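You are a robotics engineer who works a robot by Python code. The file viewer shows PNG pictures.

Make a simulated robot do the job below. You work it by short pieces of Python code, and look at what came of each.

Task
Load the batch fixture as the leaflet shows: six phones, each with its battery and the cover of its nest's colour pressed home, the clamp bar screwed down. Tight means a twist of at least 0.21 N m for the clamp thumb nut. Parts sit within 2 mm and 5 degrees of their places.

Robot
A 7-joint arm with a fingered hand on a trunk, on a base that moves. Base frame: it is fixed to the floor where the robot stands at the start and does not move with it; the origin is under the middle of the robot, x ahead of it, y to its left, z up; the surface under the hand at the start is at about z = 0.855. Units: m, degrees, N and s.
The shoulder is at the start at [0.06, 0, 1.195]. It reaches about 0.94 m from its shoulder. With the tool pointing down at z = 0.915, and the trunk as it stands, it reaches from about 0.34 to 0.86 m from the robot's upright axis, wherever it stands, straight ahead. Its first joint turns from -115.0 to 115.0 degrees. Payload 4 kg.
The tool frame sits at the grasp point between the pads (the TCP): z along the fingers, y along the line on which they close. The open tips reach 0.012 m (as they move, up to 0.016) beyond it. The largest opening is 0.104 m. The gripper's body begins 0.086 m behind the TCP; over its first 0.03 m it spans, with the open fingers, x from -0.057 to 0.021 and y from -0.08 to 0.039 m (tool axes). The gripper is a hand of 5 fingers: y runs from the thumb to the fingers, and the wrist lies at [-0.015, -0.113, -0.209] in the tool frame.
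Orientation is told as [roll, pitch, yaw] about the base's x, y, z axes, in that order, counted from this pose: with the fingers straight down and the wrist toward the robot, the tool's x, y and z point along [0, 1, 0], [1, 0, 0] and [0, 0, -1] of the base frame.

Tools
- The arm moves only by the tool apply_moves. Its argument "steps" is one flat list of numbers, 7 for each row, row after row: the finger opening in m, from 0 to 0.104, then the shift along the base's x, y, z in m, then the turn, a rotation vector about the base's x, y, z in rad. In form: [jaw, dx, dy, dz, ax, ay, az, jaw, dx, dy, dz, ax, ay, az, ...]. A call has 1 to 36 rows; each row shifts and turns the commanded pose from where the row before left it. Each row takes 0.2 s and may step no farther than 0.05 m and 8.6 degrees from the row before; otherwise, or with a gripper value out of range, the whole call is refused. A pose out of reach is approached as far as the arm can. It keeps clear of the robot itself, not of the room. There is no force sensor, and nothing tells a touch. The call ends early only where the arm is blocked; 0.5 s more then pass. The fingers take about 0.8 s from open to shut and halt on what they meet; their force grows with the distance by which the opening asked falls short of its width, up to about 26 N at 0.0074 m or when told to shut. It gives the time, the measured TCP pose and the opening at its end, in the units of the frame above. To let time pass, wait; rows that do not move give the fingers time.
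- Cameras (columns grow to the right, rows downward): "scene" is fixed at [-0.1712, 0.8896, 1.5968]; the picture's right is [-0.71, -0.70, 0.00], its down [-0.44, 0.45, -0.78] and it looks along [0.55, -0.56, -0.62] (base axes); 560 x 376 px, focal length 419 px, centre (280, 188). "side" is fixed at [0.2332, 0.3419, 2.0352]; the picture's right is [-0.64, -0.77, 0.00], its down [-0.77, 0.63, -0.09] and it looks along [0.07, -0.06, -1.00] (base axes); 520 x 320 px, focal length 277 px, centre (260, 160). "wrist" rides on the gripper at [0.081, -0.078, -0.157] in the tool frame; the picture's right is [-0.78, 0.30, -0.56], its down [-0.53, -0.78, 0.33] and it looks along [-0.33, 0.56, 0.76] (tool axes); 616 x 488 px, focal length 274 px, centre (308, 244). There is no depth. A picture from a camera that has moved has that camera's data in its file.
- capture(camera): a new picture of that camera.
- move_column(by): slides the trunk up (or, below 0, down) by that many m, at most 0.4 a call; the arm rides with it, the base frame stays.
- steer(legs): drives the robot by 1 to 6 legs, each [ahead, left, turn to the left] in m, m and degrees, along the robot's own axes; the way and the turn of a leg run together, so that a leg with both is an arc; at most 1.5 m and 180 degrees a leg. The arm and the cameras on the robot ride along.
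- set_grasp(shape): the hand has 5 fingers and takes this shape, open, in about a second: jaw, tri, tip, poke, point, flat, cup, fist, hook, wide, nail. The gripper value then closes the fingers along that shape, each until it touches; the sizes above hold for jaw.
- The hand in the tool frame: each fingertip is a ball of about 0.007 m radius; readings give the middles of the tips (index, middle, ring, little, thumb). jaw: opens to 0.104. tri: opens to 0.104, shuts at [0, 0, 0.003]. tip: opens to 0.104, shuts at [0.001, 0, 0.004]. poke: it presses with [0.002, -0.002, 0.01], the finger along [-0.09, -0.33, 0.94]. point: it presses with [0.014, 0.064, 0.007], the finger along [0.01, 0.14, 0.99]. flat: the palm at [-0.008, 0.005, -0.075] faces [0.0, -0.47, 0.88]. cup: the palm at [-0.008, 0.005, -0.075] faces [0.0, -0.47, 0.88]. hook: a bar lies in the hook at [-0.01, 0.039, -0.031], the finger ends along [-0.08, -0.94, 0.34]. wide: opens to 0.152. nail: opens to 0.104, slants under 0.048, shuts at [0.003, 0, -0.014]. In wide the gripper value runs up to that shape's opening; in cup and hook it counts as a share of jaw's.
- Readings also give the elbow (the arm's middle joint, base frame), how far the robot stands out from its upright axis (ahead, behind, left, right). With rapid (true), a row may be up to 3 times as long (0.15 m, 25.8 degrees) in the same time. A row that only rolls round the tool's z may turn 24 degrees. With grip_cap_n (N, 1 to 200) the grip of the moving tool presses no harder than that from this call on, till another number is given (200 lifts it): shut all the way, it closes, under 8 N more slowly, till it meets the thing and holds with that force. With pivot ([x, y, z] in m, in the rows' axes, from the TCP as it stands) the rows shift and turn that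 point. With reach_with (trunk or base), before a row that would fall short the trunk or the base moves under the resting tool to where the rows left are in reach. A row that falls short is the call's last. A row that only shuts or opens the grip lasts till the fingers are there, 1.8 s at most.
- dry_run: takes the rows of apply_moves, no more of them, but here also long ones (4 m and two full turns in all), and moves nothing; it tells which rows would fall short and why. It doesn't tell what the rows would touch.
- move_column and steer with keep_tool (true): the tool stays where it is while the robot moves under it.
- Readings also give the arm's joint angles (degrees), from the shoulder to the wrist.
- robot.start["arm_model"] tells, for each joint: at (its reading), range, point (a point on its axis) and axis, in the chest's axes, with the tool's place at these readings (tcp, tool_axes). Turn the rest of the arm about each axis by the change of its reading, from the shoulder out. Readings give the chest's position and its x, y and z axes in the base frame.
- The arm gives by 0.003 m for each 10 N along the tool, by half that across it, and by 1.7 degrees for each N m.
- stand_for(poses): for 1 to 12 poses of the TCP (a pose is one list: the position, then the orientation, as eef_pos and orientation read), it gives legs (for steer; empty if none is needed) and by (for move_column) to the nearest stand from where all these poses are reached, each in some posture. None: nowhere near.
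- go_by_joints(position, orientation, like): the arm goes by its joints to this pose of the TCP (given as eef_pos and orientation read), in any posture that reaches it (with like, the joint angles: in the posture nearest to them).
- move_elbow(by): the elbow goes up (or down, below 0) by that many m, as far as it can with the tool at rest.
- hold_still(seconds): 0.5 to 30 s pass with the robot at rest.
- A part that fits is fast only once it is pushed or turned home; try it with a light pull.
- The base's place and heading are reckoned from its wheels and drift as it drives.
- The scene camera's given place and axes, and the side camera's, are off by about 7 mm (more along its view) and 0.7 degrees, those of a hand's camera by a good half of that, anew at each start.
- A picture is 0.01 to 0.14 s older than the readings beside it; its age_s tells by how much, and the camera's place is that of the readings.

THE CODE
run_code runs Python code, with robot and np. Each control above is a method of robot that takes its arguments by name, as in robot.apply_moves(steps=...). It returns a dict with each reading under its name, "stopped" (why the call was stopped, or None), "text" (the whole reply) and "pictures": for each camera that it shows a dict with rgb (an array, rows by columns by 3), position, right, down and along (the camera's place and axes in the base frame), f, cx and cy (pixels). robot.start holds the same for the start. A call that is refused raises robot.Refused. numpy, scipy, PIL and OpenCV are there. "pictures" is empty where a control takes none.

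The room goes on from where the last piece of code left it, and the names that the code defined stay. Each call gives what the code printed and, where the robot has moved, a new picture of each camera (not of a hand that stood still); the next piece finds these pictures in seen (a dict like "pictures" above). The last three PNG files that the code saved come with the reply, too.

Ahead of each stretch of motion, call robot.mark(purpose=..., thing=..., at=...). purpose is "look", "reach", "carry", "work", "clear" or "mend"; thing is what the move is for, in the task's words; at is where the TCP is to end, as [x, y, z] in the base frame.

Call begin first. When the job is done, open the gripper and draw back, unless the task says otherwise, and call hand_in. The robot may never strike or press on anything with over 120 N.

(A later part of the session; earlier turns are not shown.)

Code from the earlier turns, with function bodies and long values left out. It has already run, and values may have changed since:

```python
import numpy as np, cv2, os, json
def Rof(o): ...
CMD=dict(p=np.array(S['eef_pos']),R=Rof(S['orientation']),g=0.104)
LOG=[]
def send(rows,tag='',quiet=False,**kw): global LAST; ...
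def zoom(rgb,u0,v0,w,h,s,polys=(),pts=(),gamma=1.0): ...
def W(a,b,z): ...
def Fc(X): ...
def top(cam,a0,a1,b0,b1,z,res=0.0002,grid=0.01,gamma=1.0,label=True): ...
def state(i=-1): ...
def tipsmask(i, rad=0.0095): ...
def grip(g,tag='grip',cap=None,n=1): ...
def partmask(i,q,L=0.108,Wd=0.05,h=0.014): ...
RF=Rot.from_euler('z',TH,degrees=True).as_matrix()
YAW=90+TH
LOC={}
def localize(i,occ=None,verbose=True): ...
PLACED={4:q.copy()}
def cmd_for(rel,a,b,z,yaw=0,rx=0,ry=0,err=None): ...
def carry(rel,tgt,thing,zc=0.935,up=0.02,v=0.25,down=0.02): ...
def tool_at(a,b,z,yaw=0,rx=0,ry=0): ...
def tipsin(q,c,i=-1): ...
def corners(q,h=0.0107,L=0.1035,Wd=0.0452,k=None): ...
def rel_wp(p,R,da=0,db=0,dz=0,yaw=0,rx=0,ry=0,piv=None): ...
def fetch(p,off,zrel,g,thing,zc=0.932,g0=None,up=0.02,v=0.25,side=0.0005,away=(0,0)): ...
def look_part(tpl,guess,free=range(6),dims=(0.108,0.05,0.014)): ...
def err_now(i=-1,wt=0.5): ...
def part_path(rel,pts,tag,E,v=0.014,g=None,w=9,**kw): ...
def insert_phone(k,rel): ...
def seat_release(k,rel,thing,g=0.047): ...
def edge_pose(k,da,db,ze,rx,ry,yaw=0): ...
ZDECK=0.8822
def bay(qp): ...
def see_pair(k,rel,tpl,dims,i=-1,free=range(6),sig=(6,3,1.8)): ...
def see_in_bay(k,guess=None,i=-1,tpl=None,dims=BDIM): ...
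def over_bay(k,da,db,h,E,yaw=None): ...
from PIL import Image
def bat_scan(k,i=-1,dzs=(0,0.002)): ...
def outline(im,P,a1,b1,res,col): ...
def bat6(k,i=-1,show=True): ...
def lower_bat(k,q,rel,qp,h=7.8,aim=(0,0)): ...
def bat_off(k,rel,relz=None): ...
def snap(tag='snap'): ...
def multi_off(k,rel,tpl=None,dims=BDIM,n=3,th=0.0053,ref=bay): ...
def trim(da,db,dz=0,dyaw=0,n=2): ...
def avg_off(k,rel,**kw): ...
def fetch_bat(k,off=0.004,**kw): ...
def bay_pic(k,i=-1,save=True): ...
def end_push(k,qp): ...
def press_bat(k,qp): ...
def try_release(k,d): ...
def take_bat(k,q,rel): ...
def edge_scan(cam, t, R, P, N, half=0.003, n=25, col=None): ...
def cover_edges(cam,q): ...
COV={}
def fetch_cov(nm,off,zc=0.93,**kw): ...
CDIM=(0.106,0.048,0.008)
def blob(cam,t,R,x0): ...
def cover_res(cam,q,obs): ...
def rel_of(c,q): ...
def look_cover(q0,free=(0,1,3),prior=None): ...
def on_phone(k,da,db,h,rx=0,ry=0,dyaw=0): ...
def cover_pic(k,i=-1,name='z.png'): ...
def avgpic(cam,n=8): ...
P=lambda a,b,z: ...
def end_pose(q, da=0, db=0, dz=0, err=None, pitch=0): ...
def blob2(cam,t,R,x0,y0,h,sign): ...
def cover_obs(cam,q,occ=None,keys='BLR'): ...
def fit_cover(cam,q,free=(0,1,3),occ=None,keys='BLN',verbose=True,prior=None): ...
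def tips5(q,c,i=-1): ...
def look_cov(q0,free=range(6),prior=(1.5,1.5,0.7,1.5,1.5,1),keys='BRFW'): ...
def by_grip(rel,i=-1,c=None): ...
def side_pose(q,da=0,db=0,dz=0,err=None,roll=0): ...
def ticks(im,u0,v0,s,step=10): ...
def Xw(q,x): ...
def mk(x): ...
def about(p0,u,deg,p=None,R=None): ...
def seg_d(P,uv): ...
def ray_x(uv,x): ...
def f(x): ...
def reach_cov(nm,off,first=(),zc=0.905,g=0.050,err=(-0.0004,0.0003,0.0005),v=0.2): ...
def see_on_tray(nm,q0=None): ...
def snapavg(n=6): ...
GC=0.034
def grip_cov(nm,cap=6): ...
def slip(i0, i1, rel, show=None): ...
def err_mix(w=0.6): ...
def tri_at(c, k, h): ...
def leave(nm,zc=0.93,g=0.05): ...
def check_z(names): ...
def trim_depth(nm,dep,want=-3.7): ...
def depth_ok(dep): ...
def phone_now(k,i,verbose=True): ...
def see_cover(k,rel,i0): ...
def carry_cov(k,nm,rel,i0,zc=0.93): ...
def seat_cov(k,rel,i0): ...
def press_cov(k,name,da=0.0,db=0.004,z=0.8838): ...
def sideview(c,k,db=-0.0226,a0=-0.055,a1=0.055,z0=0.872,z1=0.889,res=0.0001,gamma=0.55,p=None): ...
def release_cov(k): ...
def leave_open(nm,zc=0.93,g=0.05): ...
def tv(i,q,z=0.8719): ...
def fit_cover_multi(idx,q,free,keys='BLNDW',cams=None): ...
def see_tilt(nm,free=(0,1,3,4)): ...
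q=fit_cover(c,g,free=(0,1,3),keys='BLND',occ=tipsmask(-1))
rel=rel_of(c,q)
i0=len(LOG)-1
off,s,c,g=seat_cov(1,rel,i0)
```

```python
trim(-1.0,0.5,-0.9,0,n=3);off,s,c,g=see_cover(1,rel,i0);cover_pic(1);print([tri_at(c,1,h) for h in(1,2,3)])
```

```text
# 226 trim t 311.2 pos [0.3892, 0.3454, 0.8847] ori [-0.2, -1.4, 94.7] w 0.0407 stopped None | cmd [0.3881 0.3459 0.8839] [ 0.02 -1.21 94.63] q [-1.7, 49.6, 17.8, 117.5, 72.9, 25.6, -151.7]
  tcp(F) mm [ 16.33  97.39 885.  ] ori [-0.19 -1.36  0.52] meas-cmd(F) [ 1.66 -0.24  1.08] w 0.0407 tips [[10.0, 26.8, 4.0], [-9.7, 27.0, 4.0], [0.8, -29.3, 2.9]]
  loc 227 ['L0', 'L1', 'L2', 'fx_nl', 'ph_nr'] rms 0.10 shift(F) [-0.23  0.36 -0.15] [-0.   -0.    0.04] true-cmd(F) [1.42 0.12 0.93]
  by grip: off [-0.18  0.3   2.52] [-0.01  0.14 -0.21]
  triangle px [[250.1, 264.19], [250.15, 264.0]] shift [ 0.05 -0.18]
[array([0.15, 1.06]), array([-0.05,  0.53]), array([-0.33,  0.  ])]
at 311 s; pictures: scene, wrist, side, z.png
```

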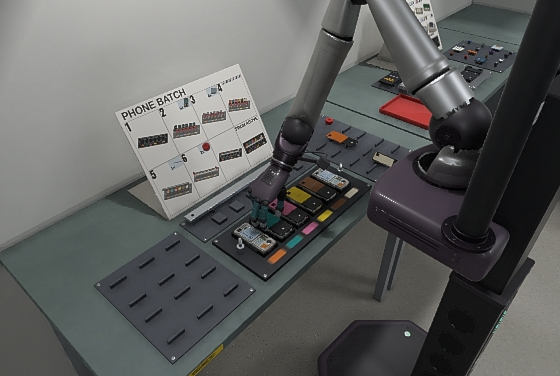

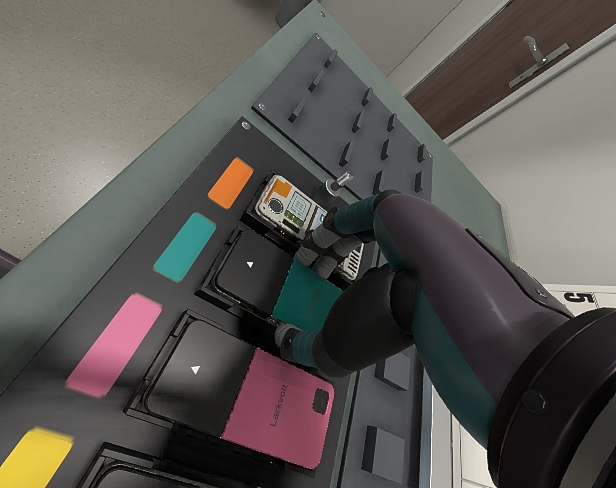

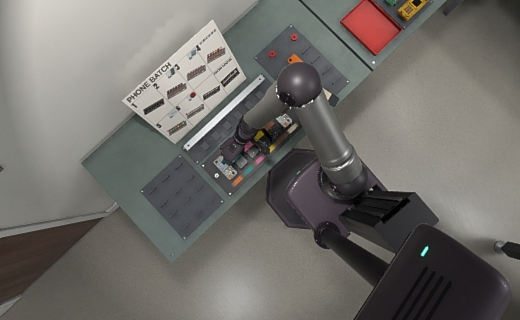

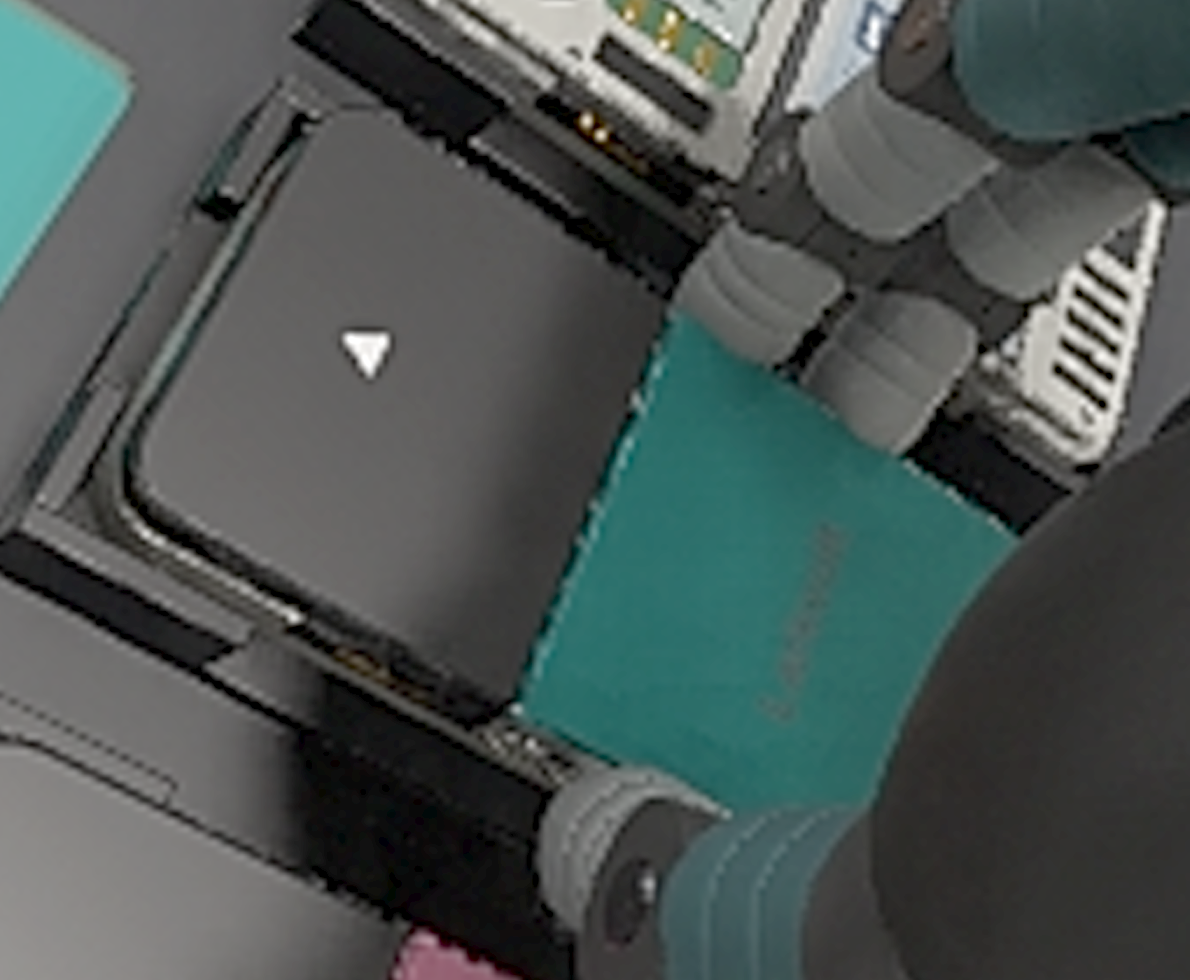

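```python
q=release_cov(1)
ims=[top(LOC[i],PLACED[k][0]-0.06,PLACED[k][0]+0.06,PLACED[k][1]-0.03,PLACED[k][1]+0.03,ZDECK+0.002,res=0.000125,grid=0.01,gamma=0.6) for k,i in ((4,201),(3,213),(2,len(LOG)-1))]
Image.fromarray(np.hstack(ims)).save('z2.png')
for k,ii in ((4,(197,199,201)),(3,(209,211,213)),(2,(223,225,227,229))):
    for i in ii:
        p=PLACED[k];fit_cover(LOC[i],np.r_[p[0],p[1],0.8842,p[3],0,0],free=(0,1,2,3),keys='BLNWF',occ=tipsmask(i))
```

```text
held [array([0.15, 1.06]), array([-0.05,  0.53]), array([-0.33,  0.  ])]
# 228 release t 312.6 pos [0.3891, 0.3455, 0.8846] ori [-0.2, -1.4, 94.7] w 0.0486 stopped None | cmd [0.3881 0.3459 0.8839] [ 0.02 -1.21 94.63] q [-1.7, 49.6, 17.9, 117.5, 73.0, 25.6, -151.8]
  tcp(F) mm [ 16.19  97.43 884.87] ori [-0.2  -1.37  0.52] meas-cmd(F) [ 1.52 -0.2   0.96] w 0.0486 tips [[8.9, 31.3, 3.5], [-8.8, 31.4, 4.6], [0.4, -32.6, 2.9]]
  loc 229 ['L0', 'L1', 'L2', 'fx_nl', 'ph_nr'] rms 0.08 shift(F) [-0.21  0.43 -0.12] [0.   0.   0.03] true-cmd(F) [1.31 0.23 0.83]
  triangle [array([-0.15,  0.2 ]), array([-0.38, -0.32]), array([-0.64, -0.85])]
  triangle px [[250.15, 264.0], [249.34, 265.1]] shift [-0.81  1.09]
  cover a 10.23 b 96.39 z 884.50 yaw 0.23 rx 0.00 ry 0.00 | {'t': [0.06, 0.0]} {'B': (20, 0.08, 0.23), 'L': (5, 0.02, 0.12), 'N': (12, -0.17, 0.18), 'D': (15, 1.56, 1.09)}
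  cover a 10.30 b -94.95 z 882.65 yaw 0.07 rx 0.00 ry 0.00 | {'t': [0.02, 0.03], 'W': [0.03, 0.29]} {'B': (20, 0.3, 0.18), 'L': (19, -0.05, 0.24), 'N': (12, -0.13, 0.04), 'F': (12, 0.17, 0.32)}
  cover a 10.22 b -95.19 z 883.15 yaw -0.02 rx 0.00 ry 0.00 | {'t': [0.0, 0.09], 'W': [-0.25, 0.45]} {'B': (20, 0.45, 0.25), 'L': (13, -0.15, 0.24), 'N': (12, -0.16, 0.07), 'F': (12, 0.18, 0.17)}
  cover a 10.18 b -94.96 z 883.03 yaw 0.28 rx 0.00 ry 0.00 | {'t': [0.03, 0.02], 'W': [-0.17, 0.0]} {'B': (20, 0.31, 0.17), 'L': (5, -0.04, 0.17), 'N': (12, -0.2, 0.05), 'F': (12, 0.25, 0.18)}
  cover a 10.64 b -31.23 z 883.70 yaw 0.19 rx 0.00 ry 0.00 | {'t': [0.08, 0.04], 'W': [-0.12, 0.08]} {'B': (20, 0.36, 0.13), 'L': (17, -0.04, 0.19), 'N': (12, -0.26, 0.1), 'F': (12, 0.25, 0.14)}
  cover a 10.71 b -31.51 z 883.97 yaw 0.04 rx 0.00 ry 0.00 | {'t': [-0.02, 0.09], 'W': [-0.36, 0.32]} {'B': (20, 0.13, 0.16), 'L': (14, -0.14, 0.22), 'N': (12, -0.12, 0.09), 'F': (12, 0.08, 0.05)}
  cover a 10.74 b -31.59 z 883.86 yaw 0.13 rx 0.00 ry 0.00 | {'t': [-0.0, 0.03], 'W': [-0.3, -0.01]} {'B': (20, 0.12, 0.18), 'L': (3, -0.05, 0.06), 'N': (12, -0.15, 0.09), 'F': (12, 0.09, 0.05)}
  cover a 10.43 b 32.02 z 883.47 yaw -0.06 rx 0.00 ry 0.00 | {'t': [-0.2, 0.02], 'W': [-0.34, 0.38]} {'B': (20, -0.1, 0.25), 'L': (20, 0.0, 0.17), 'N': (12, -0.0, 0.08), 'F': (12, 0.02, 0.2)}
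  cover a 10.55 b 31.98 z 883.54 yaw 0.12 rx 0.00 ry 0.00 | {'t': [-0.17, 0.05], 'W': [-0.27, 0.29]} {'B': (20, -0.02, 0.22), 'L': (16, -0.08, 0.25), 'N': (12, -0.07, 0.17), 'F': (12, 0.06, 0.1)}
  cover a 10.47 b 31.89 z 883.35 yaw 0.50 rx 0.00 ry 0.00 | {'t': [-0.1, 0.44], 'W': [-0.05, 0.05]} {'B': (20, 0.11, 0.24), 'L': (17, -0.15, 0.26), 'N': (12, -0.11, 0.04), 'F': (12, 0.11, 0.13)}
  cover a 10.41 b 32.05 z 883.68 yaw 0.21 rx 0.00 ry 0.00 | {'t': [-0.1, 0.03], 'W': [-0.25, 0.04]} {'B': (20, 0.07, 0.24), 'L': (6, -0.26, 0.27), 'N': (12, -0.12, 0.41), 'F': (12, 0.15, 0.17)}
at 313 s; pictures: scene, wrist, side, z.png, z2.png
```

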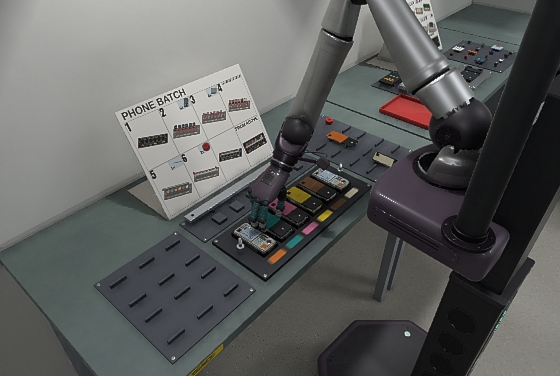

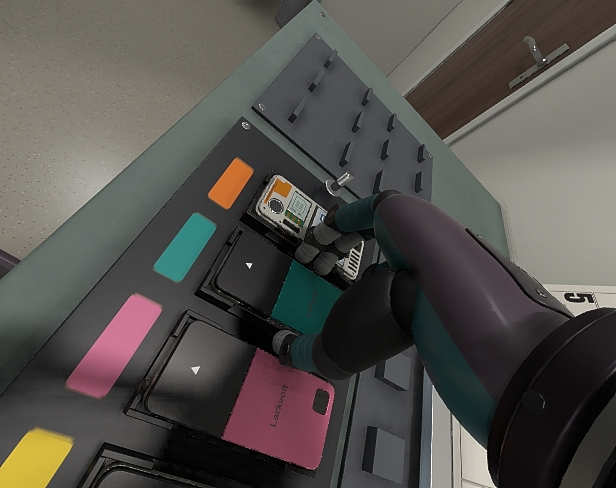

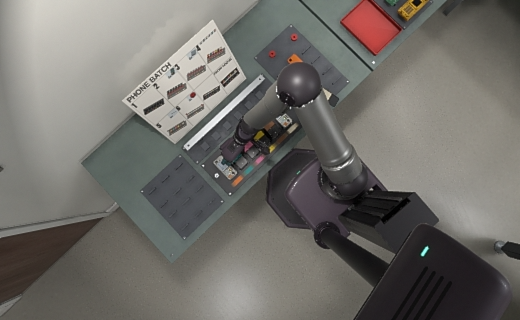

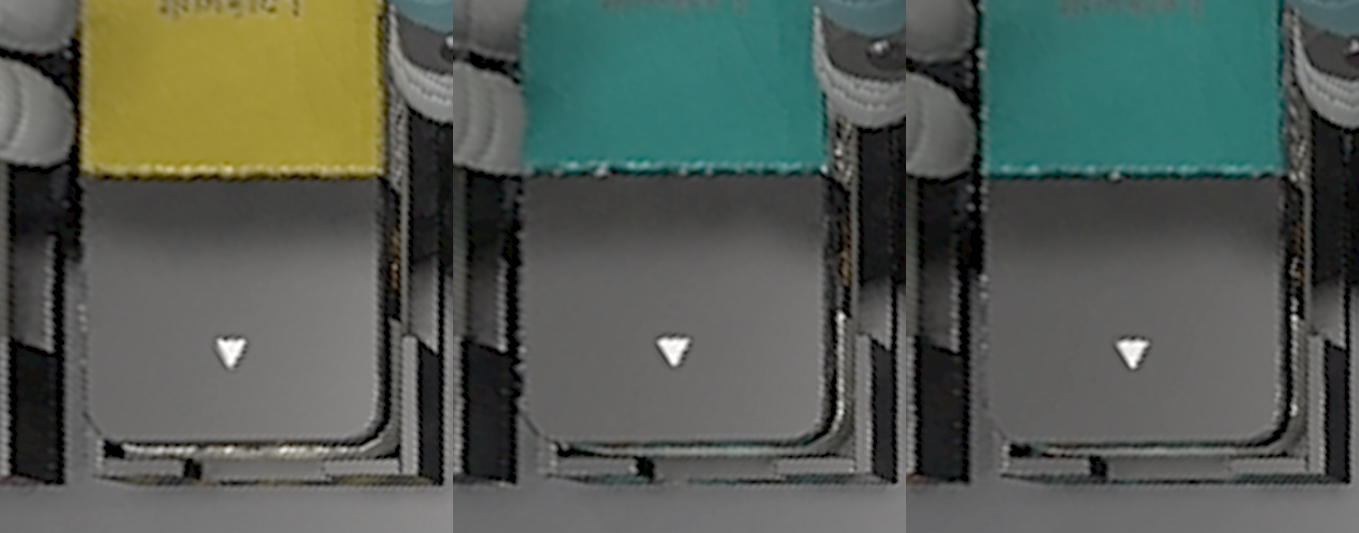

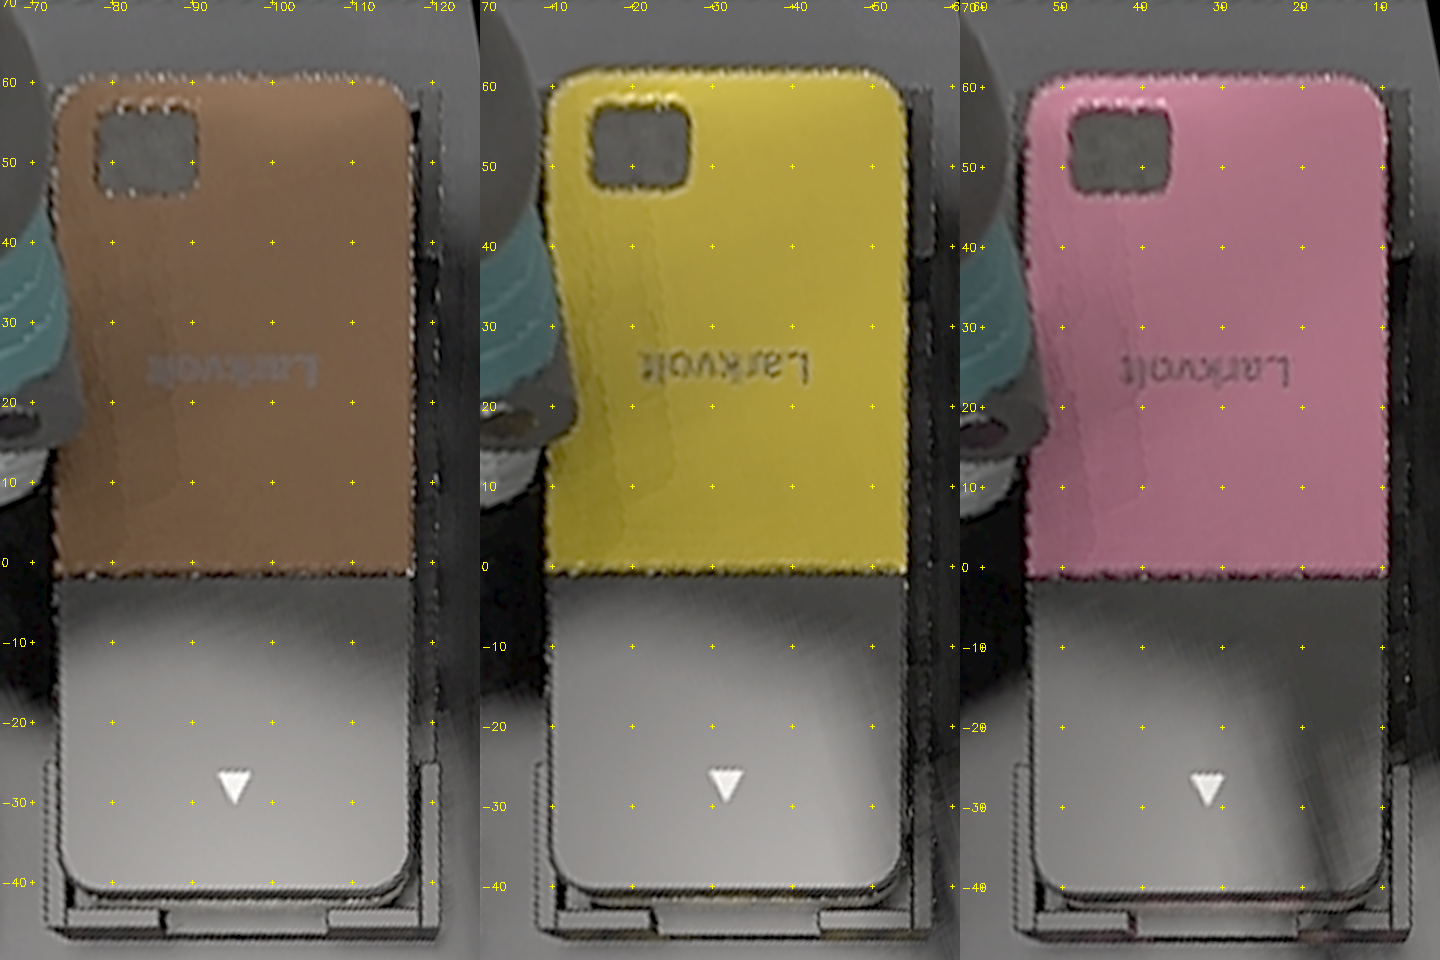

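```python
ims=[top(LOC[i],-0.05,0.07,-0.19,0.19,0.8842,res=0.0004,gamma=0.6,grid=0) for i in (195,215,221)]
for im in ims:
    for b in (-0.095,-0.0315,0.032):
        for s_ in (-1,1):
            x=int((0.19-(b+s_*0.0224))/0.0004);cv2.line(im,(x,0),(x,14),(0,255,0),1);cv2.line(im,(x,110),(x,125),(0,255,0),1)
Image.fromarray(np.vstack(ims)).resize((1425,1350),Image.BICUBIC).save('z.png')
Image.fromarray(zoom(LOC[215]['rgb'],335,0,100,150,9,gamma=0.6)).save('z2.png')
```

```text
at 313 s; pictures: z.png, z2.png
```

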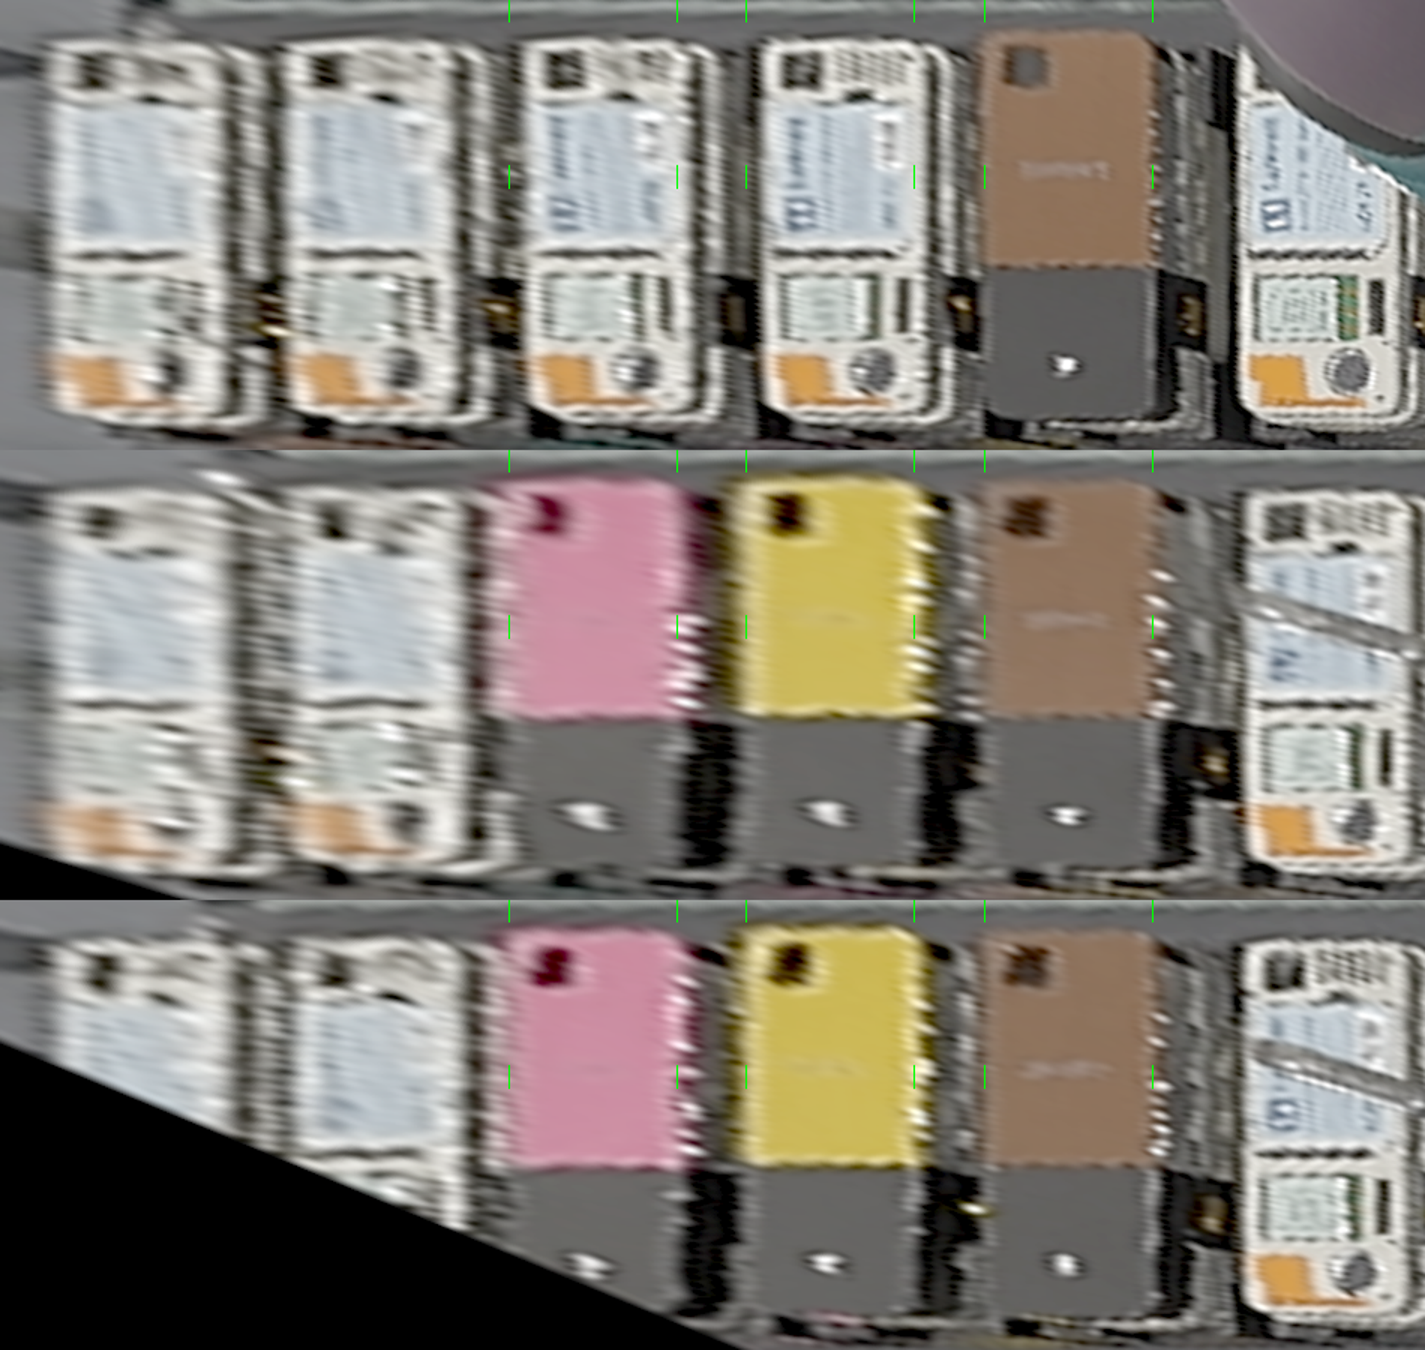

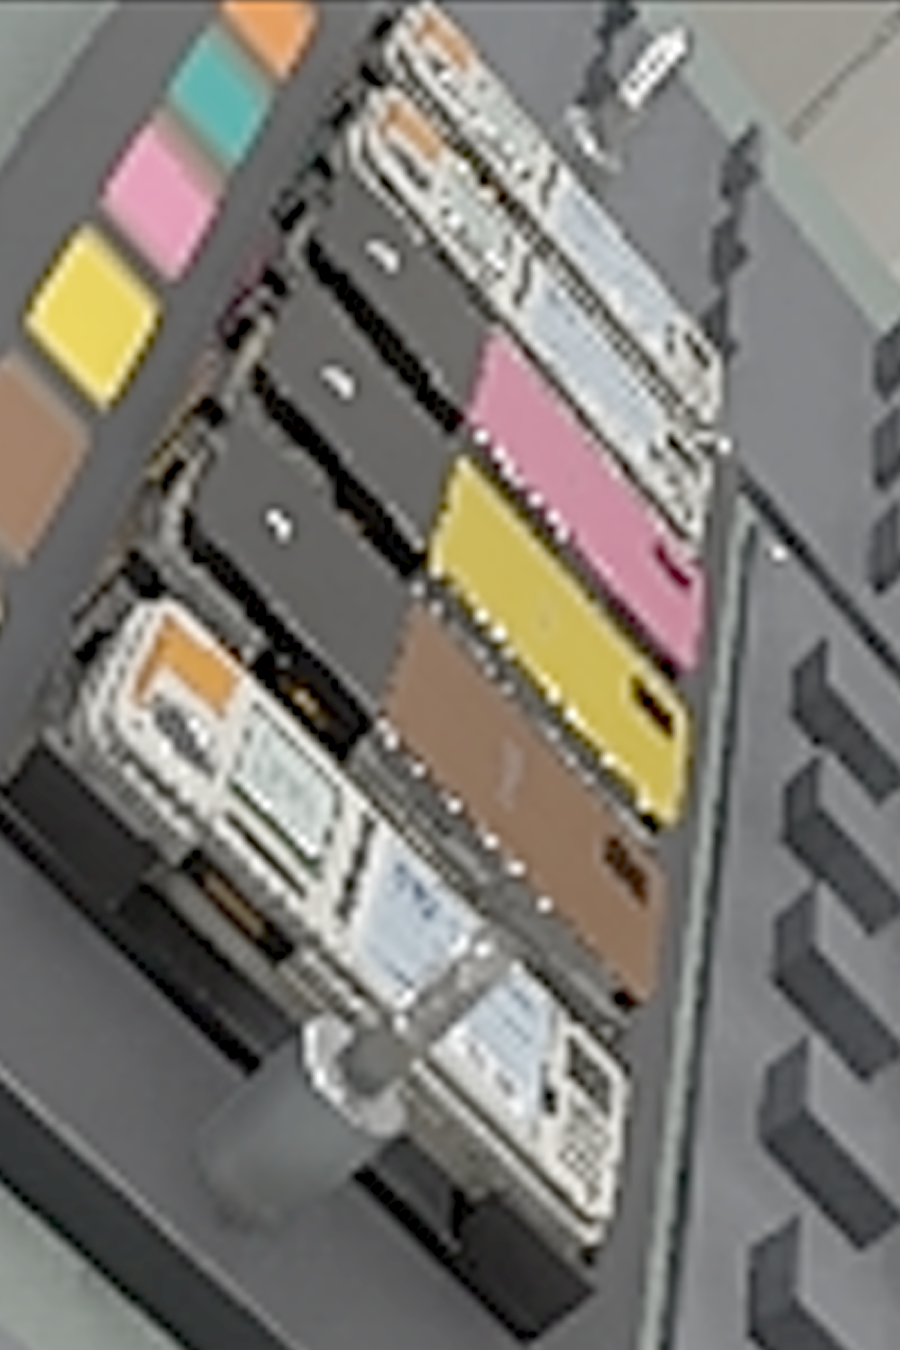

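```python
order=[(86,87),(96,97),(136,137),(143,144)]
for i0_,i1_ in order:
    pos=Fc(LOG[i1_]['pos']);k=min(PLACED,key=lambda k:abs(PLACED[k][1]-pos[1]));print('nest',k,'cmd z',LOG[i1_]['cmd_p'][2].round(4),'z',LOG[i1_]['pos'][2])
    for i in(i0_,i1_):
        try: bat6(k,i,show=False)
        except Exception as e: print(e)
# side profiles of bare phones from several elevations
ims=[]
for k,i in ((5,195),(5,215),(5,221),(2,203),(0,229),(1,213),(1,229),(2,229),(4,221)):
    im=sideview(LOC[i],k,z0=0.870,z1=0.887)
    for z in range(872,887,2):
        r=int((887-z)*10);cv2.line(im,(0,r),(8,r),(255,255,0),1);cv2.putText(im,str(z),(10,r+4),0,0.35,(255,255,0),1)
    cp=Fc(LOC[i]['position']);cv2.putText(im,'%d @%d slope %.2f'%(k,i,(cp[2]-0.882)/(PLACED[k][1]-0.0226-cp[1])),(50,15),0,0.5,(0,255,255),1);ims.append(im)
Image.fromarray(np.vstack(ims)).save('z.png')
```

```text
nest 1 cmd z 0.8856 z 0.8921
  loc 86 ['L0', 'L1', 'L2', 'fx_nl', 'ph_nr'] rms 0.07 shift(F) [-0.08  0.34  0.43] [0.02 0.01 0.04] true-cmd(F) [-0.26  0.73  0.58]
  battery off [ 0.38 -0.08  1.85] yaw -0.10 rx 0.09 ry 4.59 s 0.945 | phone a 10.90 b 95.53 z 882.20 yaw -0.04 rx 0.00 ry 0.00 0.98
  loc 87 ['L0', 'L1', 'L2', 'fx_nl', 'ph_nr'] rms 0.08 shift(F) [-0.22  1.72  0.47] [0.03 0.01 0.04] true-cmd(F) [-0.49 -0.28  6.71]
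need at least one array to concatenate
nest 2 cmd z 0.8856 z 0.8929
  loc 96 ['L0', 'L1', 'L2', 'L3', 'fx_fl', 'fx_nl', 'ph_nr'] rms 0.10 shift(F) [0.23 0.06 0.55] [-0.01  0.04 -0.02] true-cmd(F) [ 0.51 -0.24  0.2 ]
  battery off [ 0.31 -0.43  1.86] yaw -0.14 rx -0.01 ry 4.61 s 0.950 | phone a 10.91 b 32.25 z 882.20 yaw 0.21 rx 0.00 ry 0.00 0.97
  loc 97 ['L0', 'L1', 'L2', 'L3', 'fx_fl', 'fx_nl', 'ph_nr'] rms 0.17 shift(F) [-0.51  0.32  0.3 ] [-0.01  0.02  0.05] true-cmd(F) [-0.25 -0.86  7.22]
need at least one array to concatenate
nest 4 cmd z 0.8856 z 0.891
  loc 136 ['L0', 'L1', 'L2', 'L3', 'L4', 'L5'] rms 0.06 shift(F) [0.05 1.   0.23] [ 0.05  0.01 -0.  ] true-cmd(F) [-0.4   1.78  0.03]
  battery off [ 0.14 -0.27  1.82] yaw -0.50 rx -0.17 ry 4.70 s 0.951 | phone a 10.33 b -95.95 z 882.20 yaw 0.09 rx 0.00 ry 0.00 0.95
  loc 137 ['L0', 'L1', 'L2', 'L3', 'L4', 'L5'] rms 0.04 shift(F) [-0.25  1.51  0.36] [-0.01  0.01 -0.02] true-cmd(F) [-0.21  0.92  5.09]
  battery off [ 9.03 13.12 -7.11] yaw -6.14 rx 25.49 ry -7.48 s 0.983 | phone a 10.34 b -95.07 z 882.20 yaw 0.14 rx 0.00 ry 0.00 0.92
nest 5 cmd z 0.8856 z 0.8927
  loc 143 ['L0', 'L1', 'L2', 'L3', 'L4', 'L5', 'bt_nr', 'fx_fr', 'fx_nr'] rms 0.18 shift(F) [-0.68  1.38  0.15] [ 0.07  0.11 -0.05] true-cmd(F) [-0.27  1.    0.42]
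  battery off [ 0.15 -0.41  2.08] yaw -0.03 rx -0.19 ry 4.97 s 0.951 | phone a 10.36 b -159.37 z 882.20 yaw 0.39 rx 0.00 ry 0.00 0.93
  loc 144 ['L0', 'L1', 'L2', 'L3', 'L4', 'L5', 'bt_fr', 'bt_nr', 'fx_fr', 'fx_nr'] rms 0.18 shift(F) [-0.39 -0.19 -0.27] [ 0.04  0.12 -0.05] true-cmd(F) [-0.13 -1.56  7.3 ]
need at least one array to concatenate
at 313 s; pictures: z.png
```

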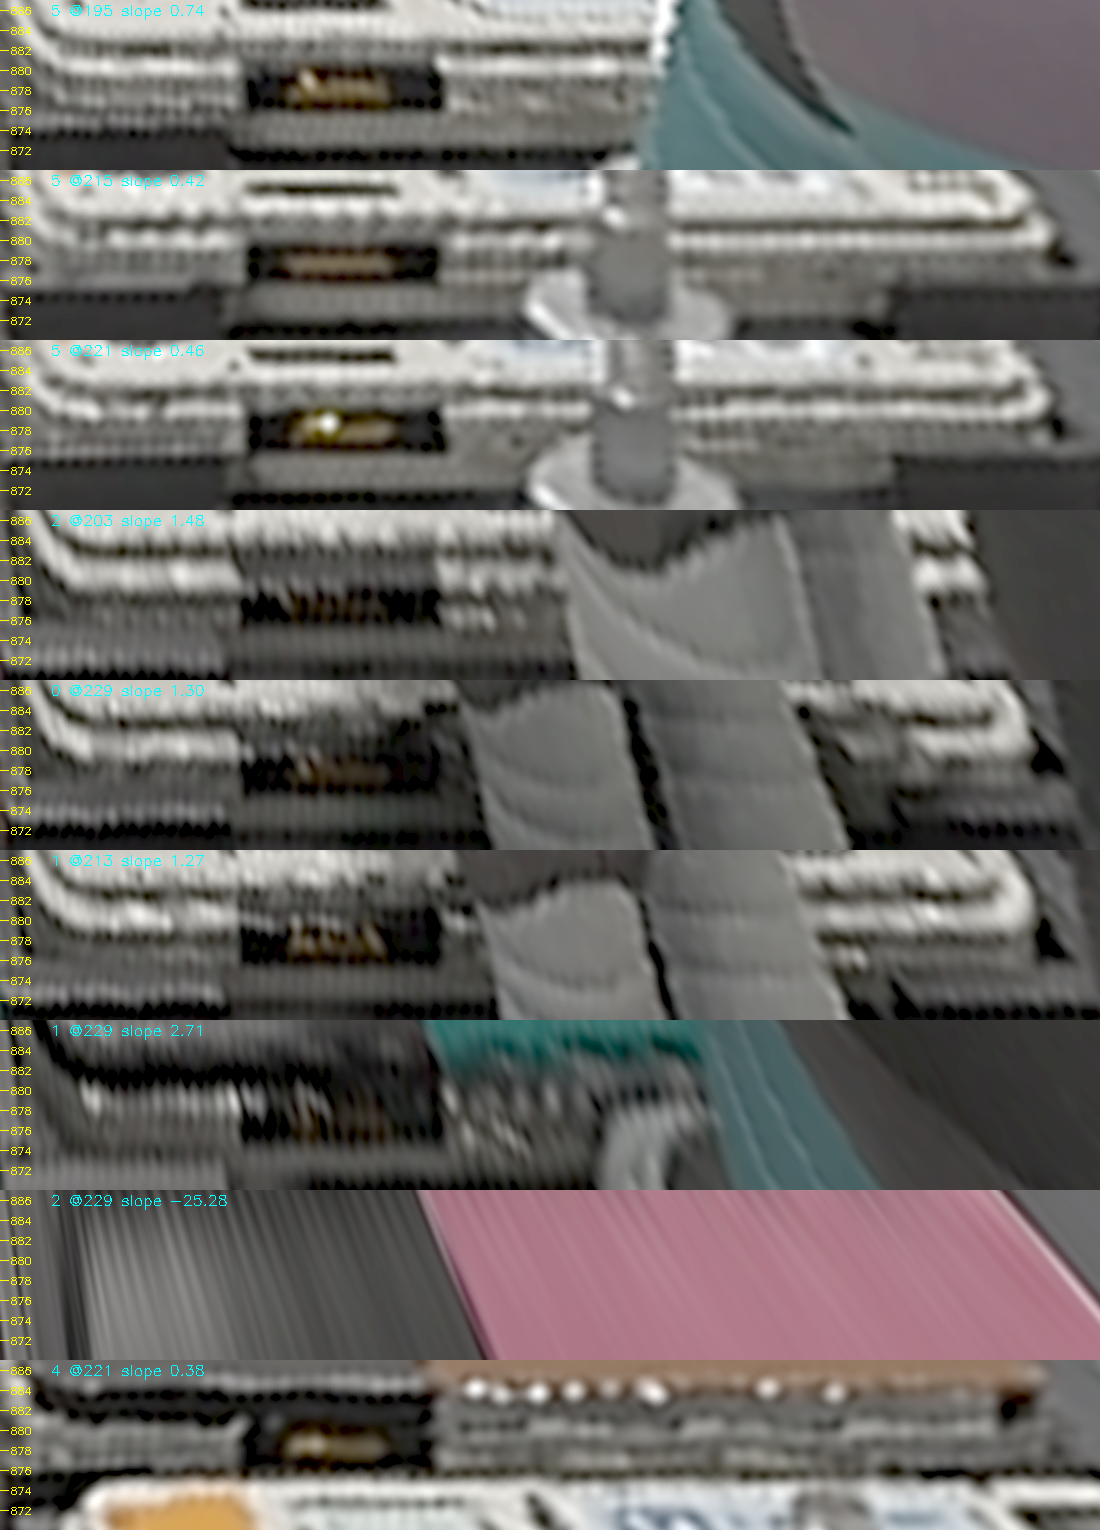

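```python
qc=np.array([-0.070,-0.366,0,17])
a=zoom(LOC[221]['rgb'],180,115,155,105,9,gamma=0.5)
b=zoom(LOC[195]['rgb'],60,290,200,130,7,gamma=0.5)
Image.fromarray(a).save('z.png');Image.fromarray(zoom(LOC[205]['rgb'],0,0,220,280,6,gamma=0.5)).save('z2.png');Image.fromarray(LOC[195]['rgb']).resize((1232,976),Image.BICUBIC).save('z3.png')
```

```text
at 313 s; pictures: z.png, z2.png, z3.png
```

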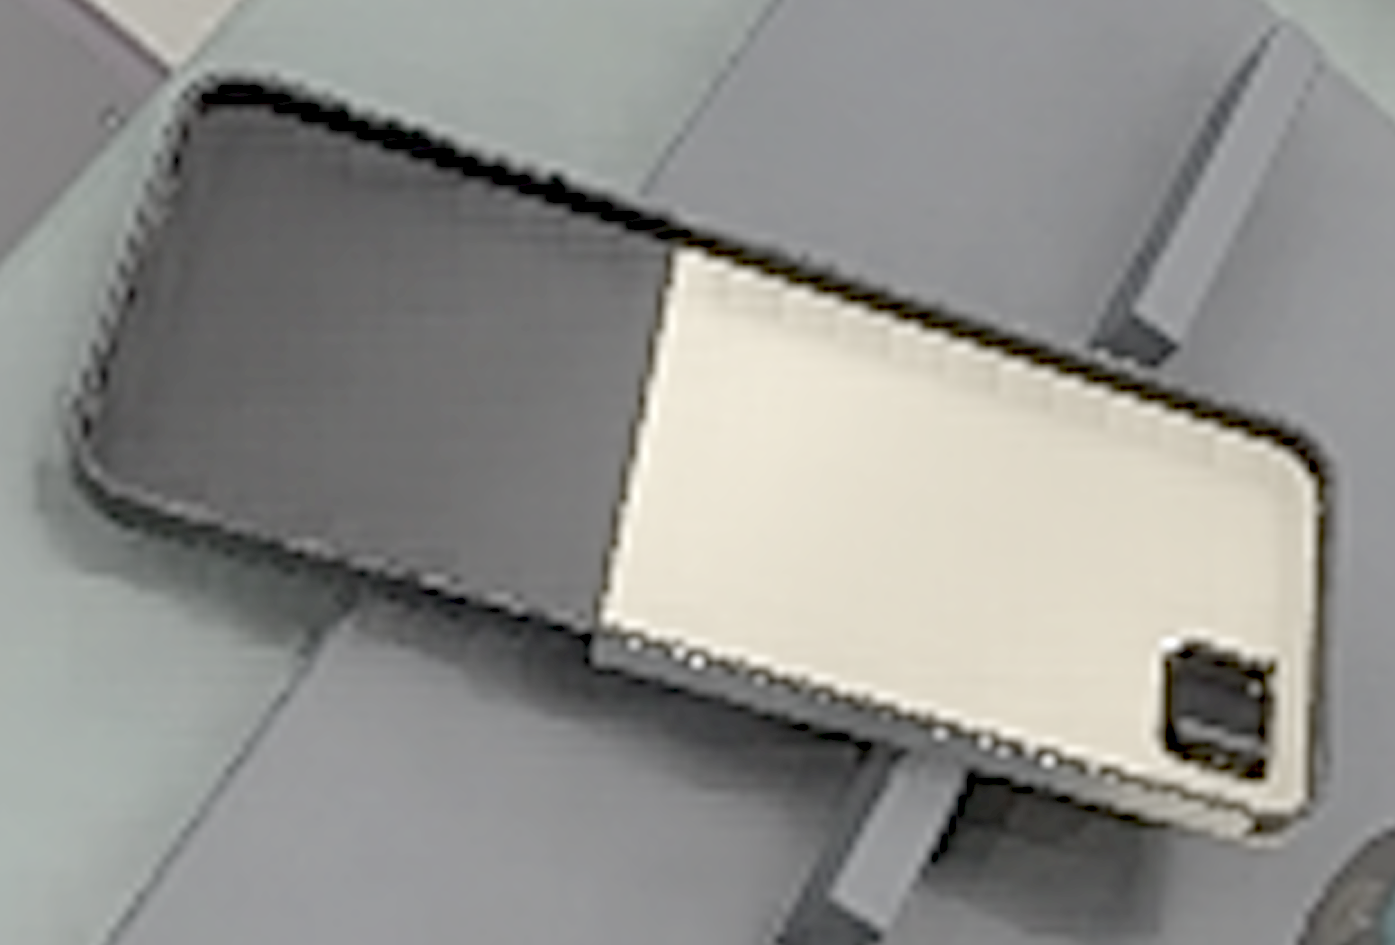

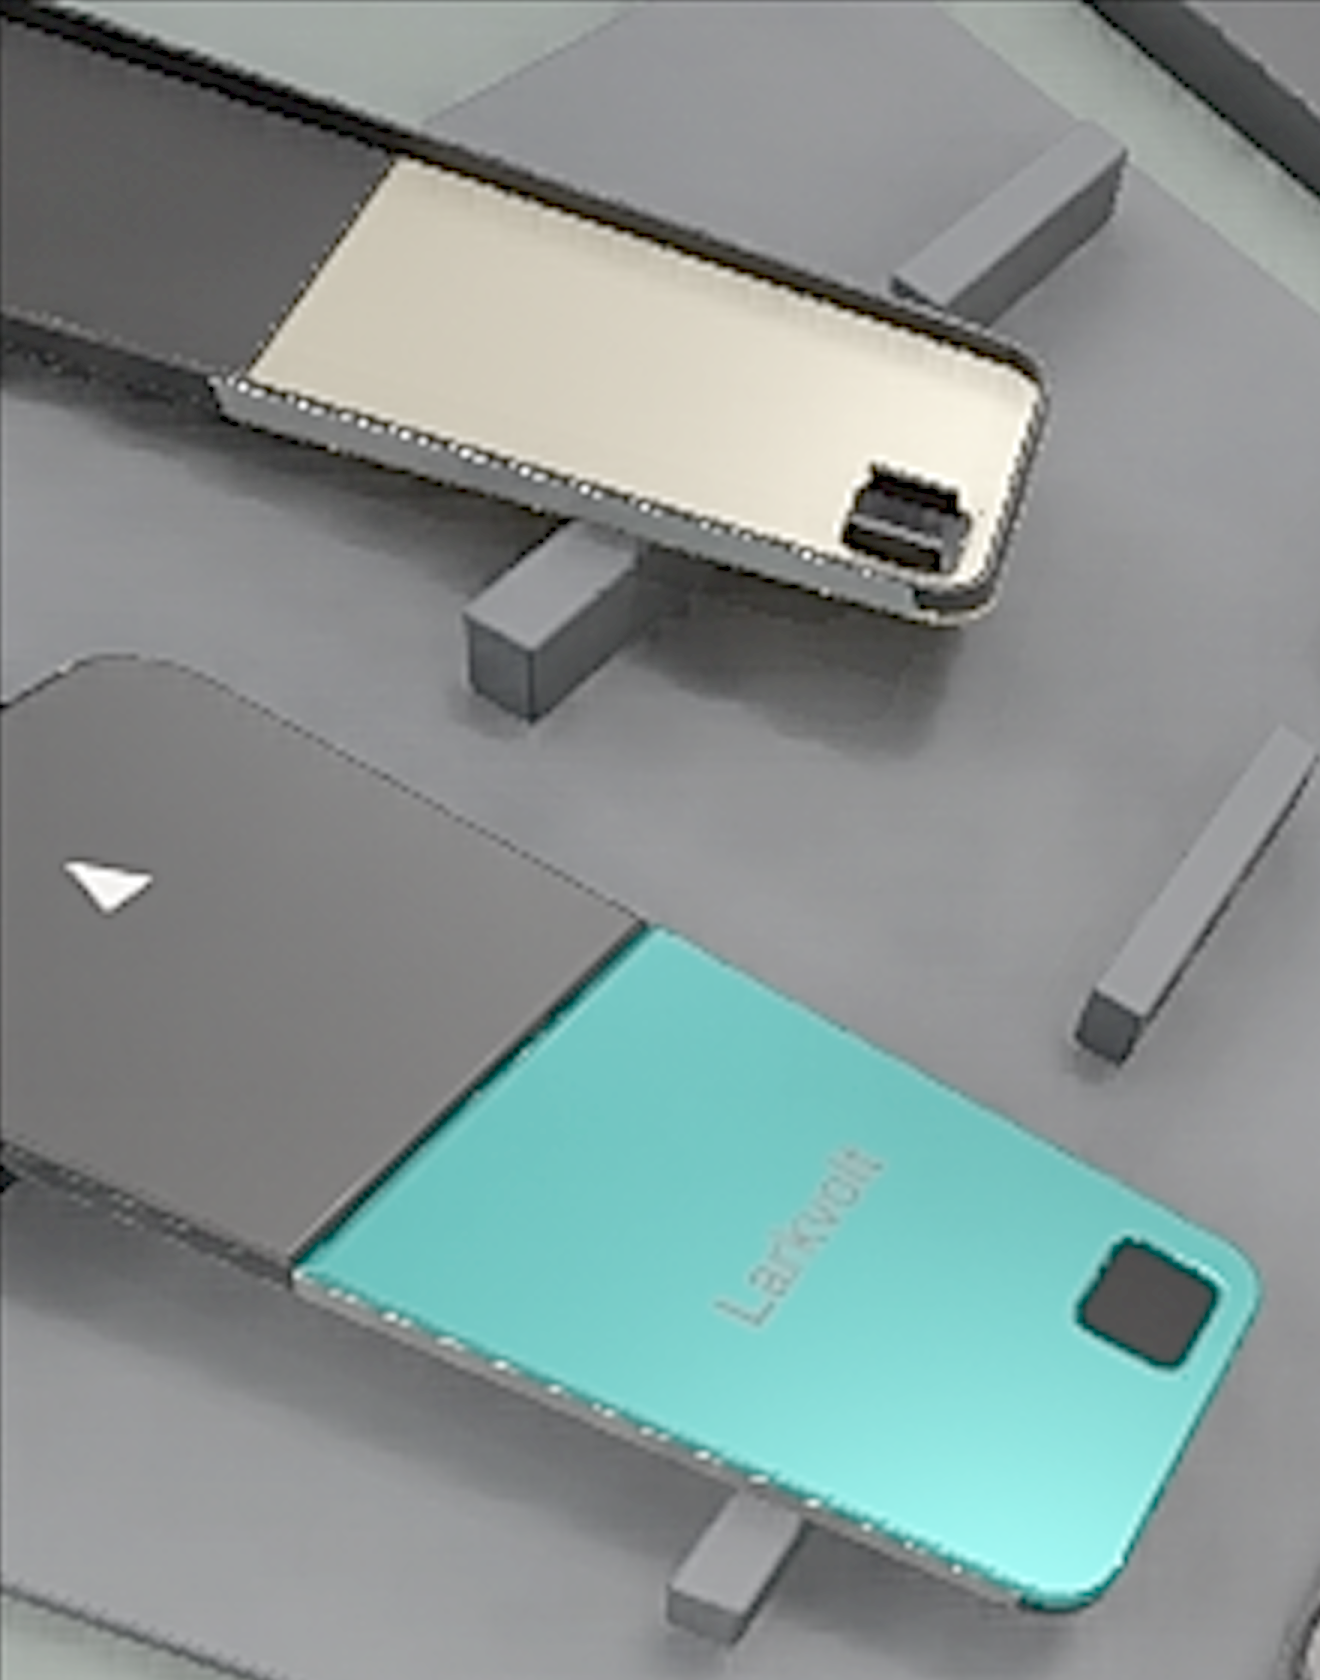

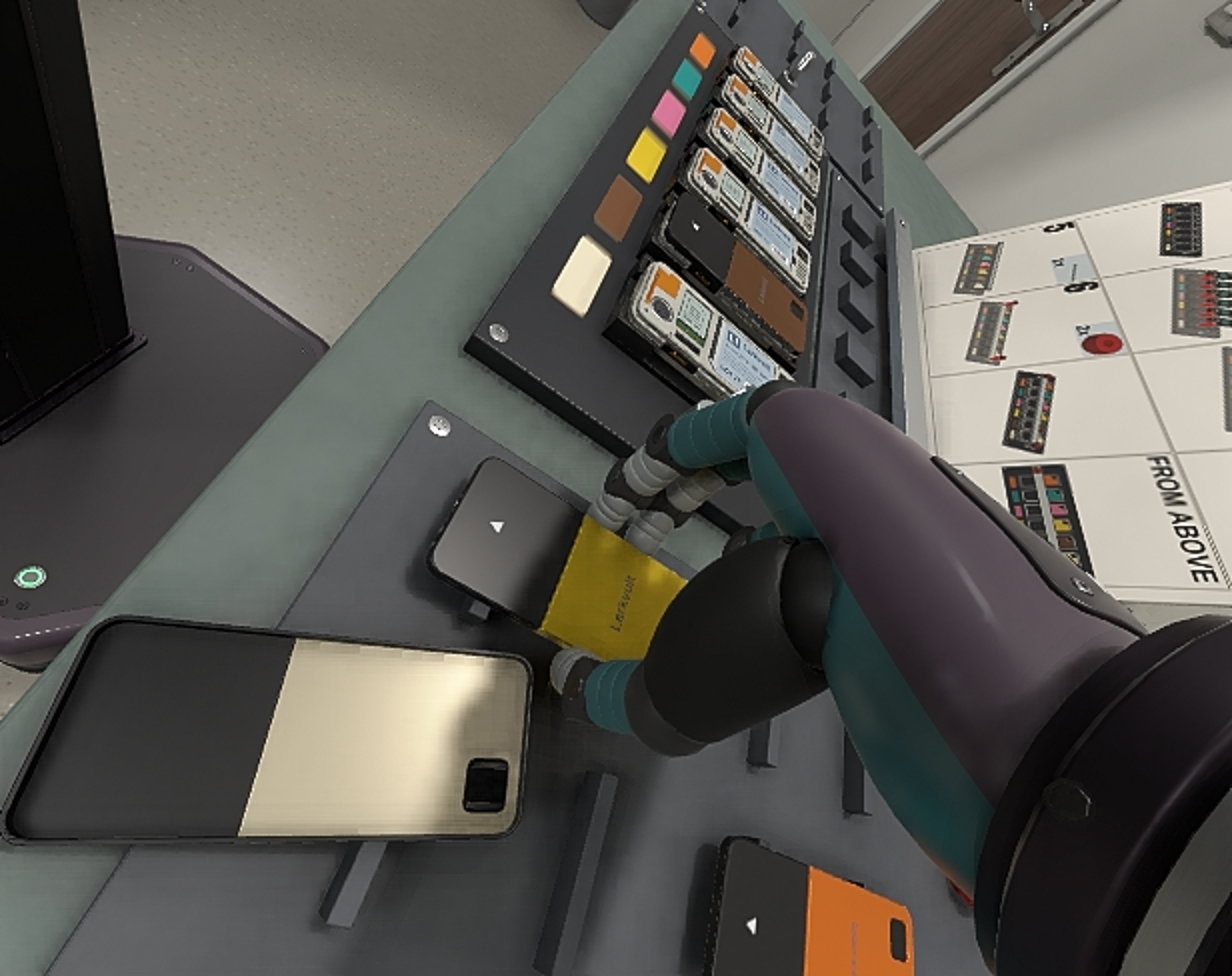

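```python
press_cov(1,'teal',db=0.0035,z=0.8843)
def press_next(k,name,db=0.0035,z=0.8843):
    p=PLACED[k];R=Rof([0,0,YAW]);tgt=W(p[0],p[1]+db,z)-RF@np.array([-0.0003,0.0003,0])
    robot.mark(purpose='work',thing='press the %s cover home'%name,at=list(tgt+[0,0,0.009]))
    c0=CMD['p'];d=tgt-c0
    rows=[[0,0,0,0.010,0,0,0],[0,0,0,0.009,0,0,0],[0,d[0]*0.25,d[1]*0.25,0.003,0,0,0],[0,d[0]*0.45,d[1]*0.45,0,0,0,0],[0,d[0]*0.3,d[1]*0.3,-0.003,0,0,0],[0,0,0,-0.005,0,0,0]]
    rest=tgt[2]-(c0[2]+0.014);rows+=[[0,0,0,rest*f,0,0,0] for f in(0.3,0.3,0.25,0.15)]
    r=send(rows,'press cover',grip_cap_n=20);state();snapavg(3);c=localize(-1,partmask(-1,np.r_[p[0],p[1],0.8835,p[3],0,0],*CDIM))
    print('  triangle',[tri_at(c,k,h) for h in(1,2)]);tips5(np.r_[p[0],p[1],ZDECK+0.002,p[3],0,0],c);return cover_pic(k,name='z2.png')
press_next(2,'pink',db=0.003);
```

```text
# 230 press cover t 315.2 pos [0.3852, 0.3441, 0.8939] ori [-0.3, 0.6, 94.0] w 0.0 stopped None | cmd [0.3843 0.348  0.8843] [-0.    0.   94.07] q [-4.4, 46.9, 16.5, 118.6, 72.8, 24.8, -148.6]
  tcp(F) mm [ 12.03  96.3  893.18] ori [-0.34  0.62 -0.09] meas-cmd(F) [ 0.98 -3.74  8.88] w 0.0 tips [[7.5, 1.7, 1.8], [-10.1, -1.0, 1.9], [0.1, -5.2, 2.2]]
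  loc 231 ['L0', 'L1', 'L2', 'fx_nl', 'ph_nr'] rms 0.15 shift(F) [0.03 0.65 0.47] [0.06 0.01 0.01] true-cmd(F) [ 1.01 -3.09  9.35]
  triangle [array([0.09, 0.22]), array([-0.15, -0.22])]
  tips in part frame [[-6.2, 1.8, 7.6], [11.4, -1.0, 7.6], [26.5, -6.2, 68.0], [36.5, -7.0, 73.6], [1.2, -5.1, 7.3]]
# 232 press cover t 317.7 pos [0.3909, 0.2841, 0.8931] ori [-0.2, -0.3, 94.1] w 0.0 stopped None | cmd [0.389  0.2837 0.8843] [-0.    0.   94.07] q [3.2, 46.1, 12.5, 120.4, 67.6, 30.8, -152.6]
  tcp(F) mm [ 12.03  35.59 892.42] ori [-0.24 -0.32 -0.03] meas-cmd(F) [0.85 0.04 8.12] w 0.0 tips [[7.3, 1.7, 3.1], [-10.1, -1.0, 1.9], [-0.4, -3.0, 1.3]]
  loc 233 ['L0', 'L1', 'L2', 'L3', 'fx_nl', 'ph_nr'] rms 0.14 shift(F) [0.15 0.05 0.45] [-0.02  0.   -0.01] true-cmd(F) [1.   0.09 8.57]
  triangle [array([-0.43, -0.27]), array([-0.7 , -0.73])]
  tips in part frame [[-6.0, 4.5, 5.5], [11.4, 1.8, 6.8], [26.4, -1.9, 74.4], [38.6, -2.4, 80.7], [1.7, -0.2, 7.4]]
at 318 s; pictures: scene, wrist, side, z.png, z2.png
```

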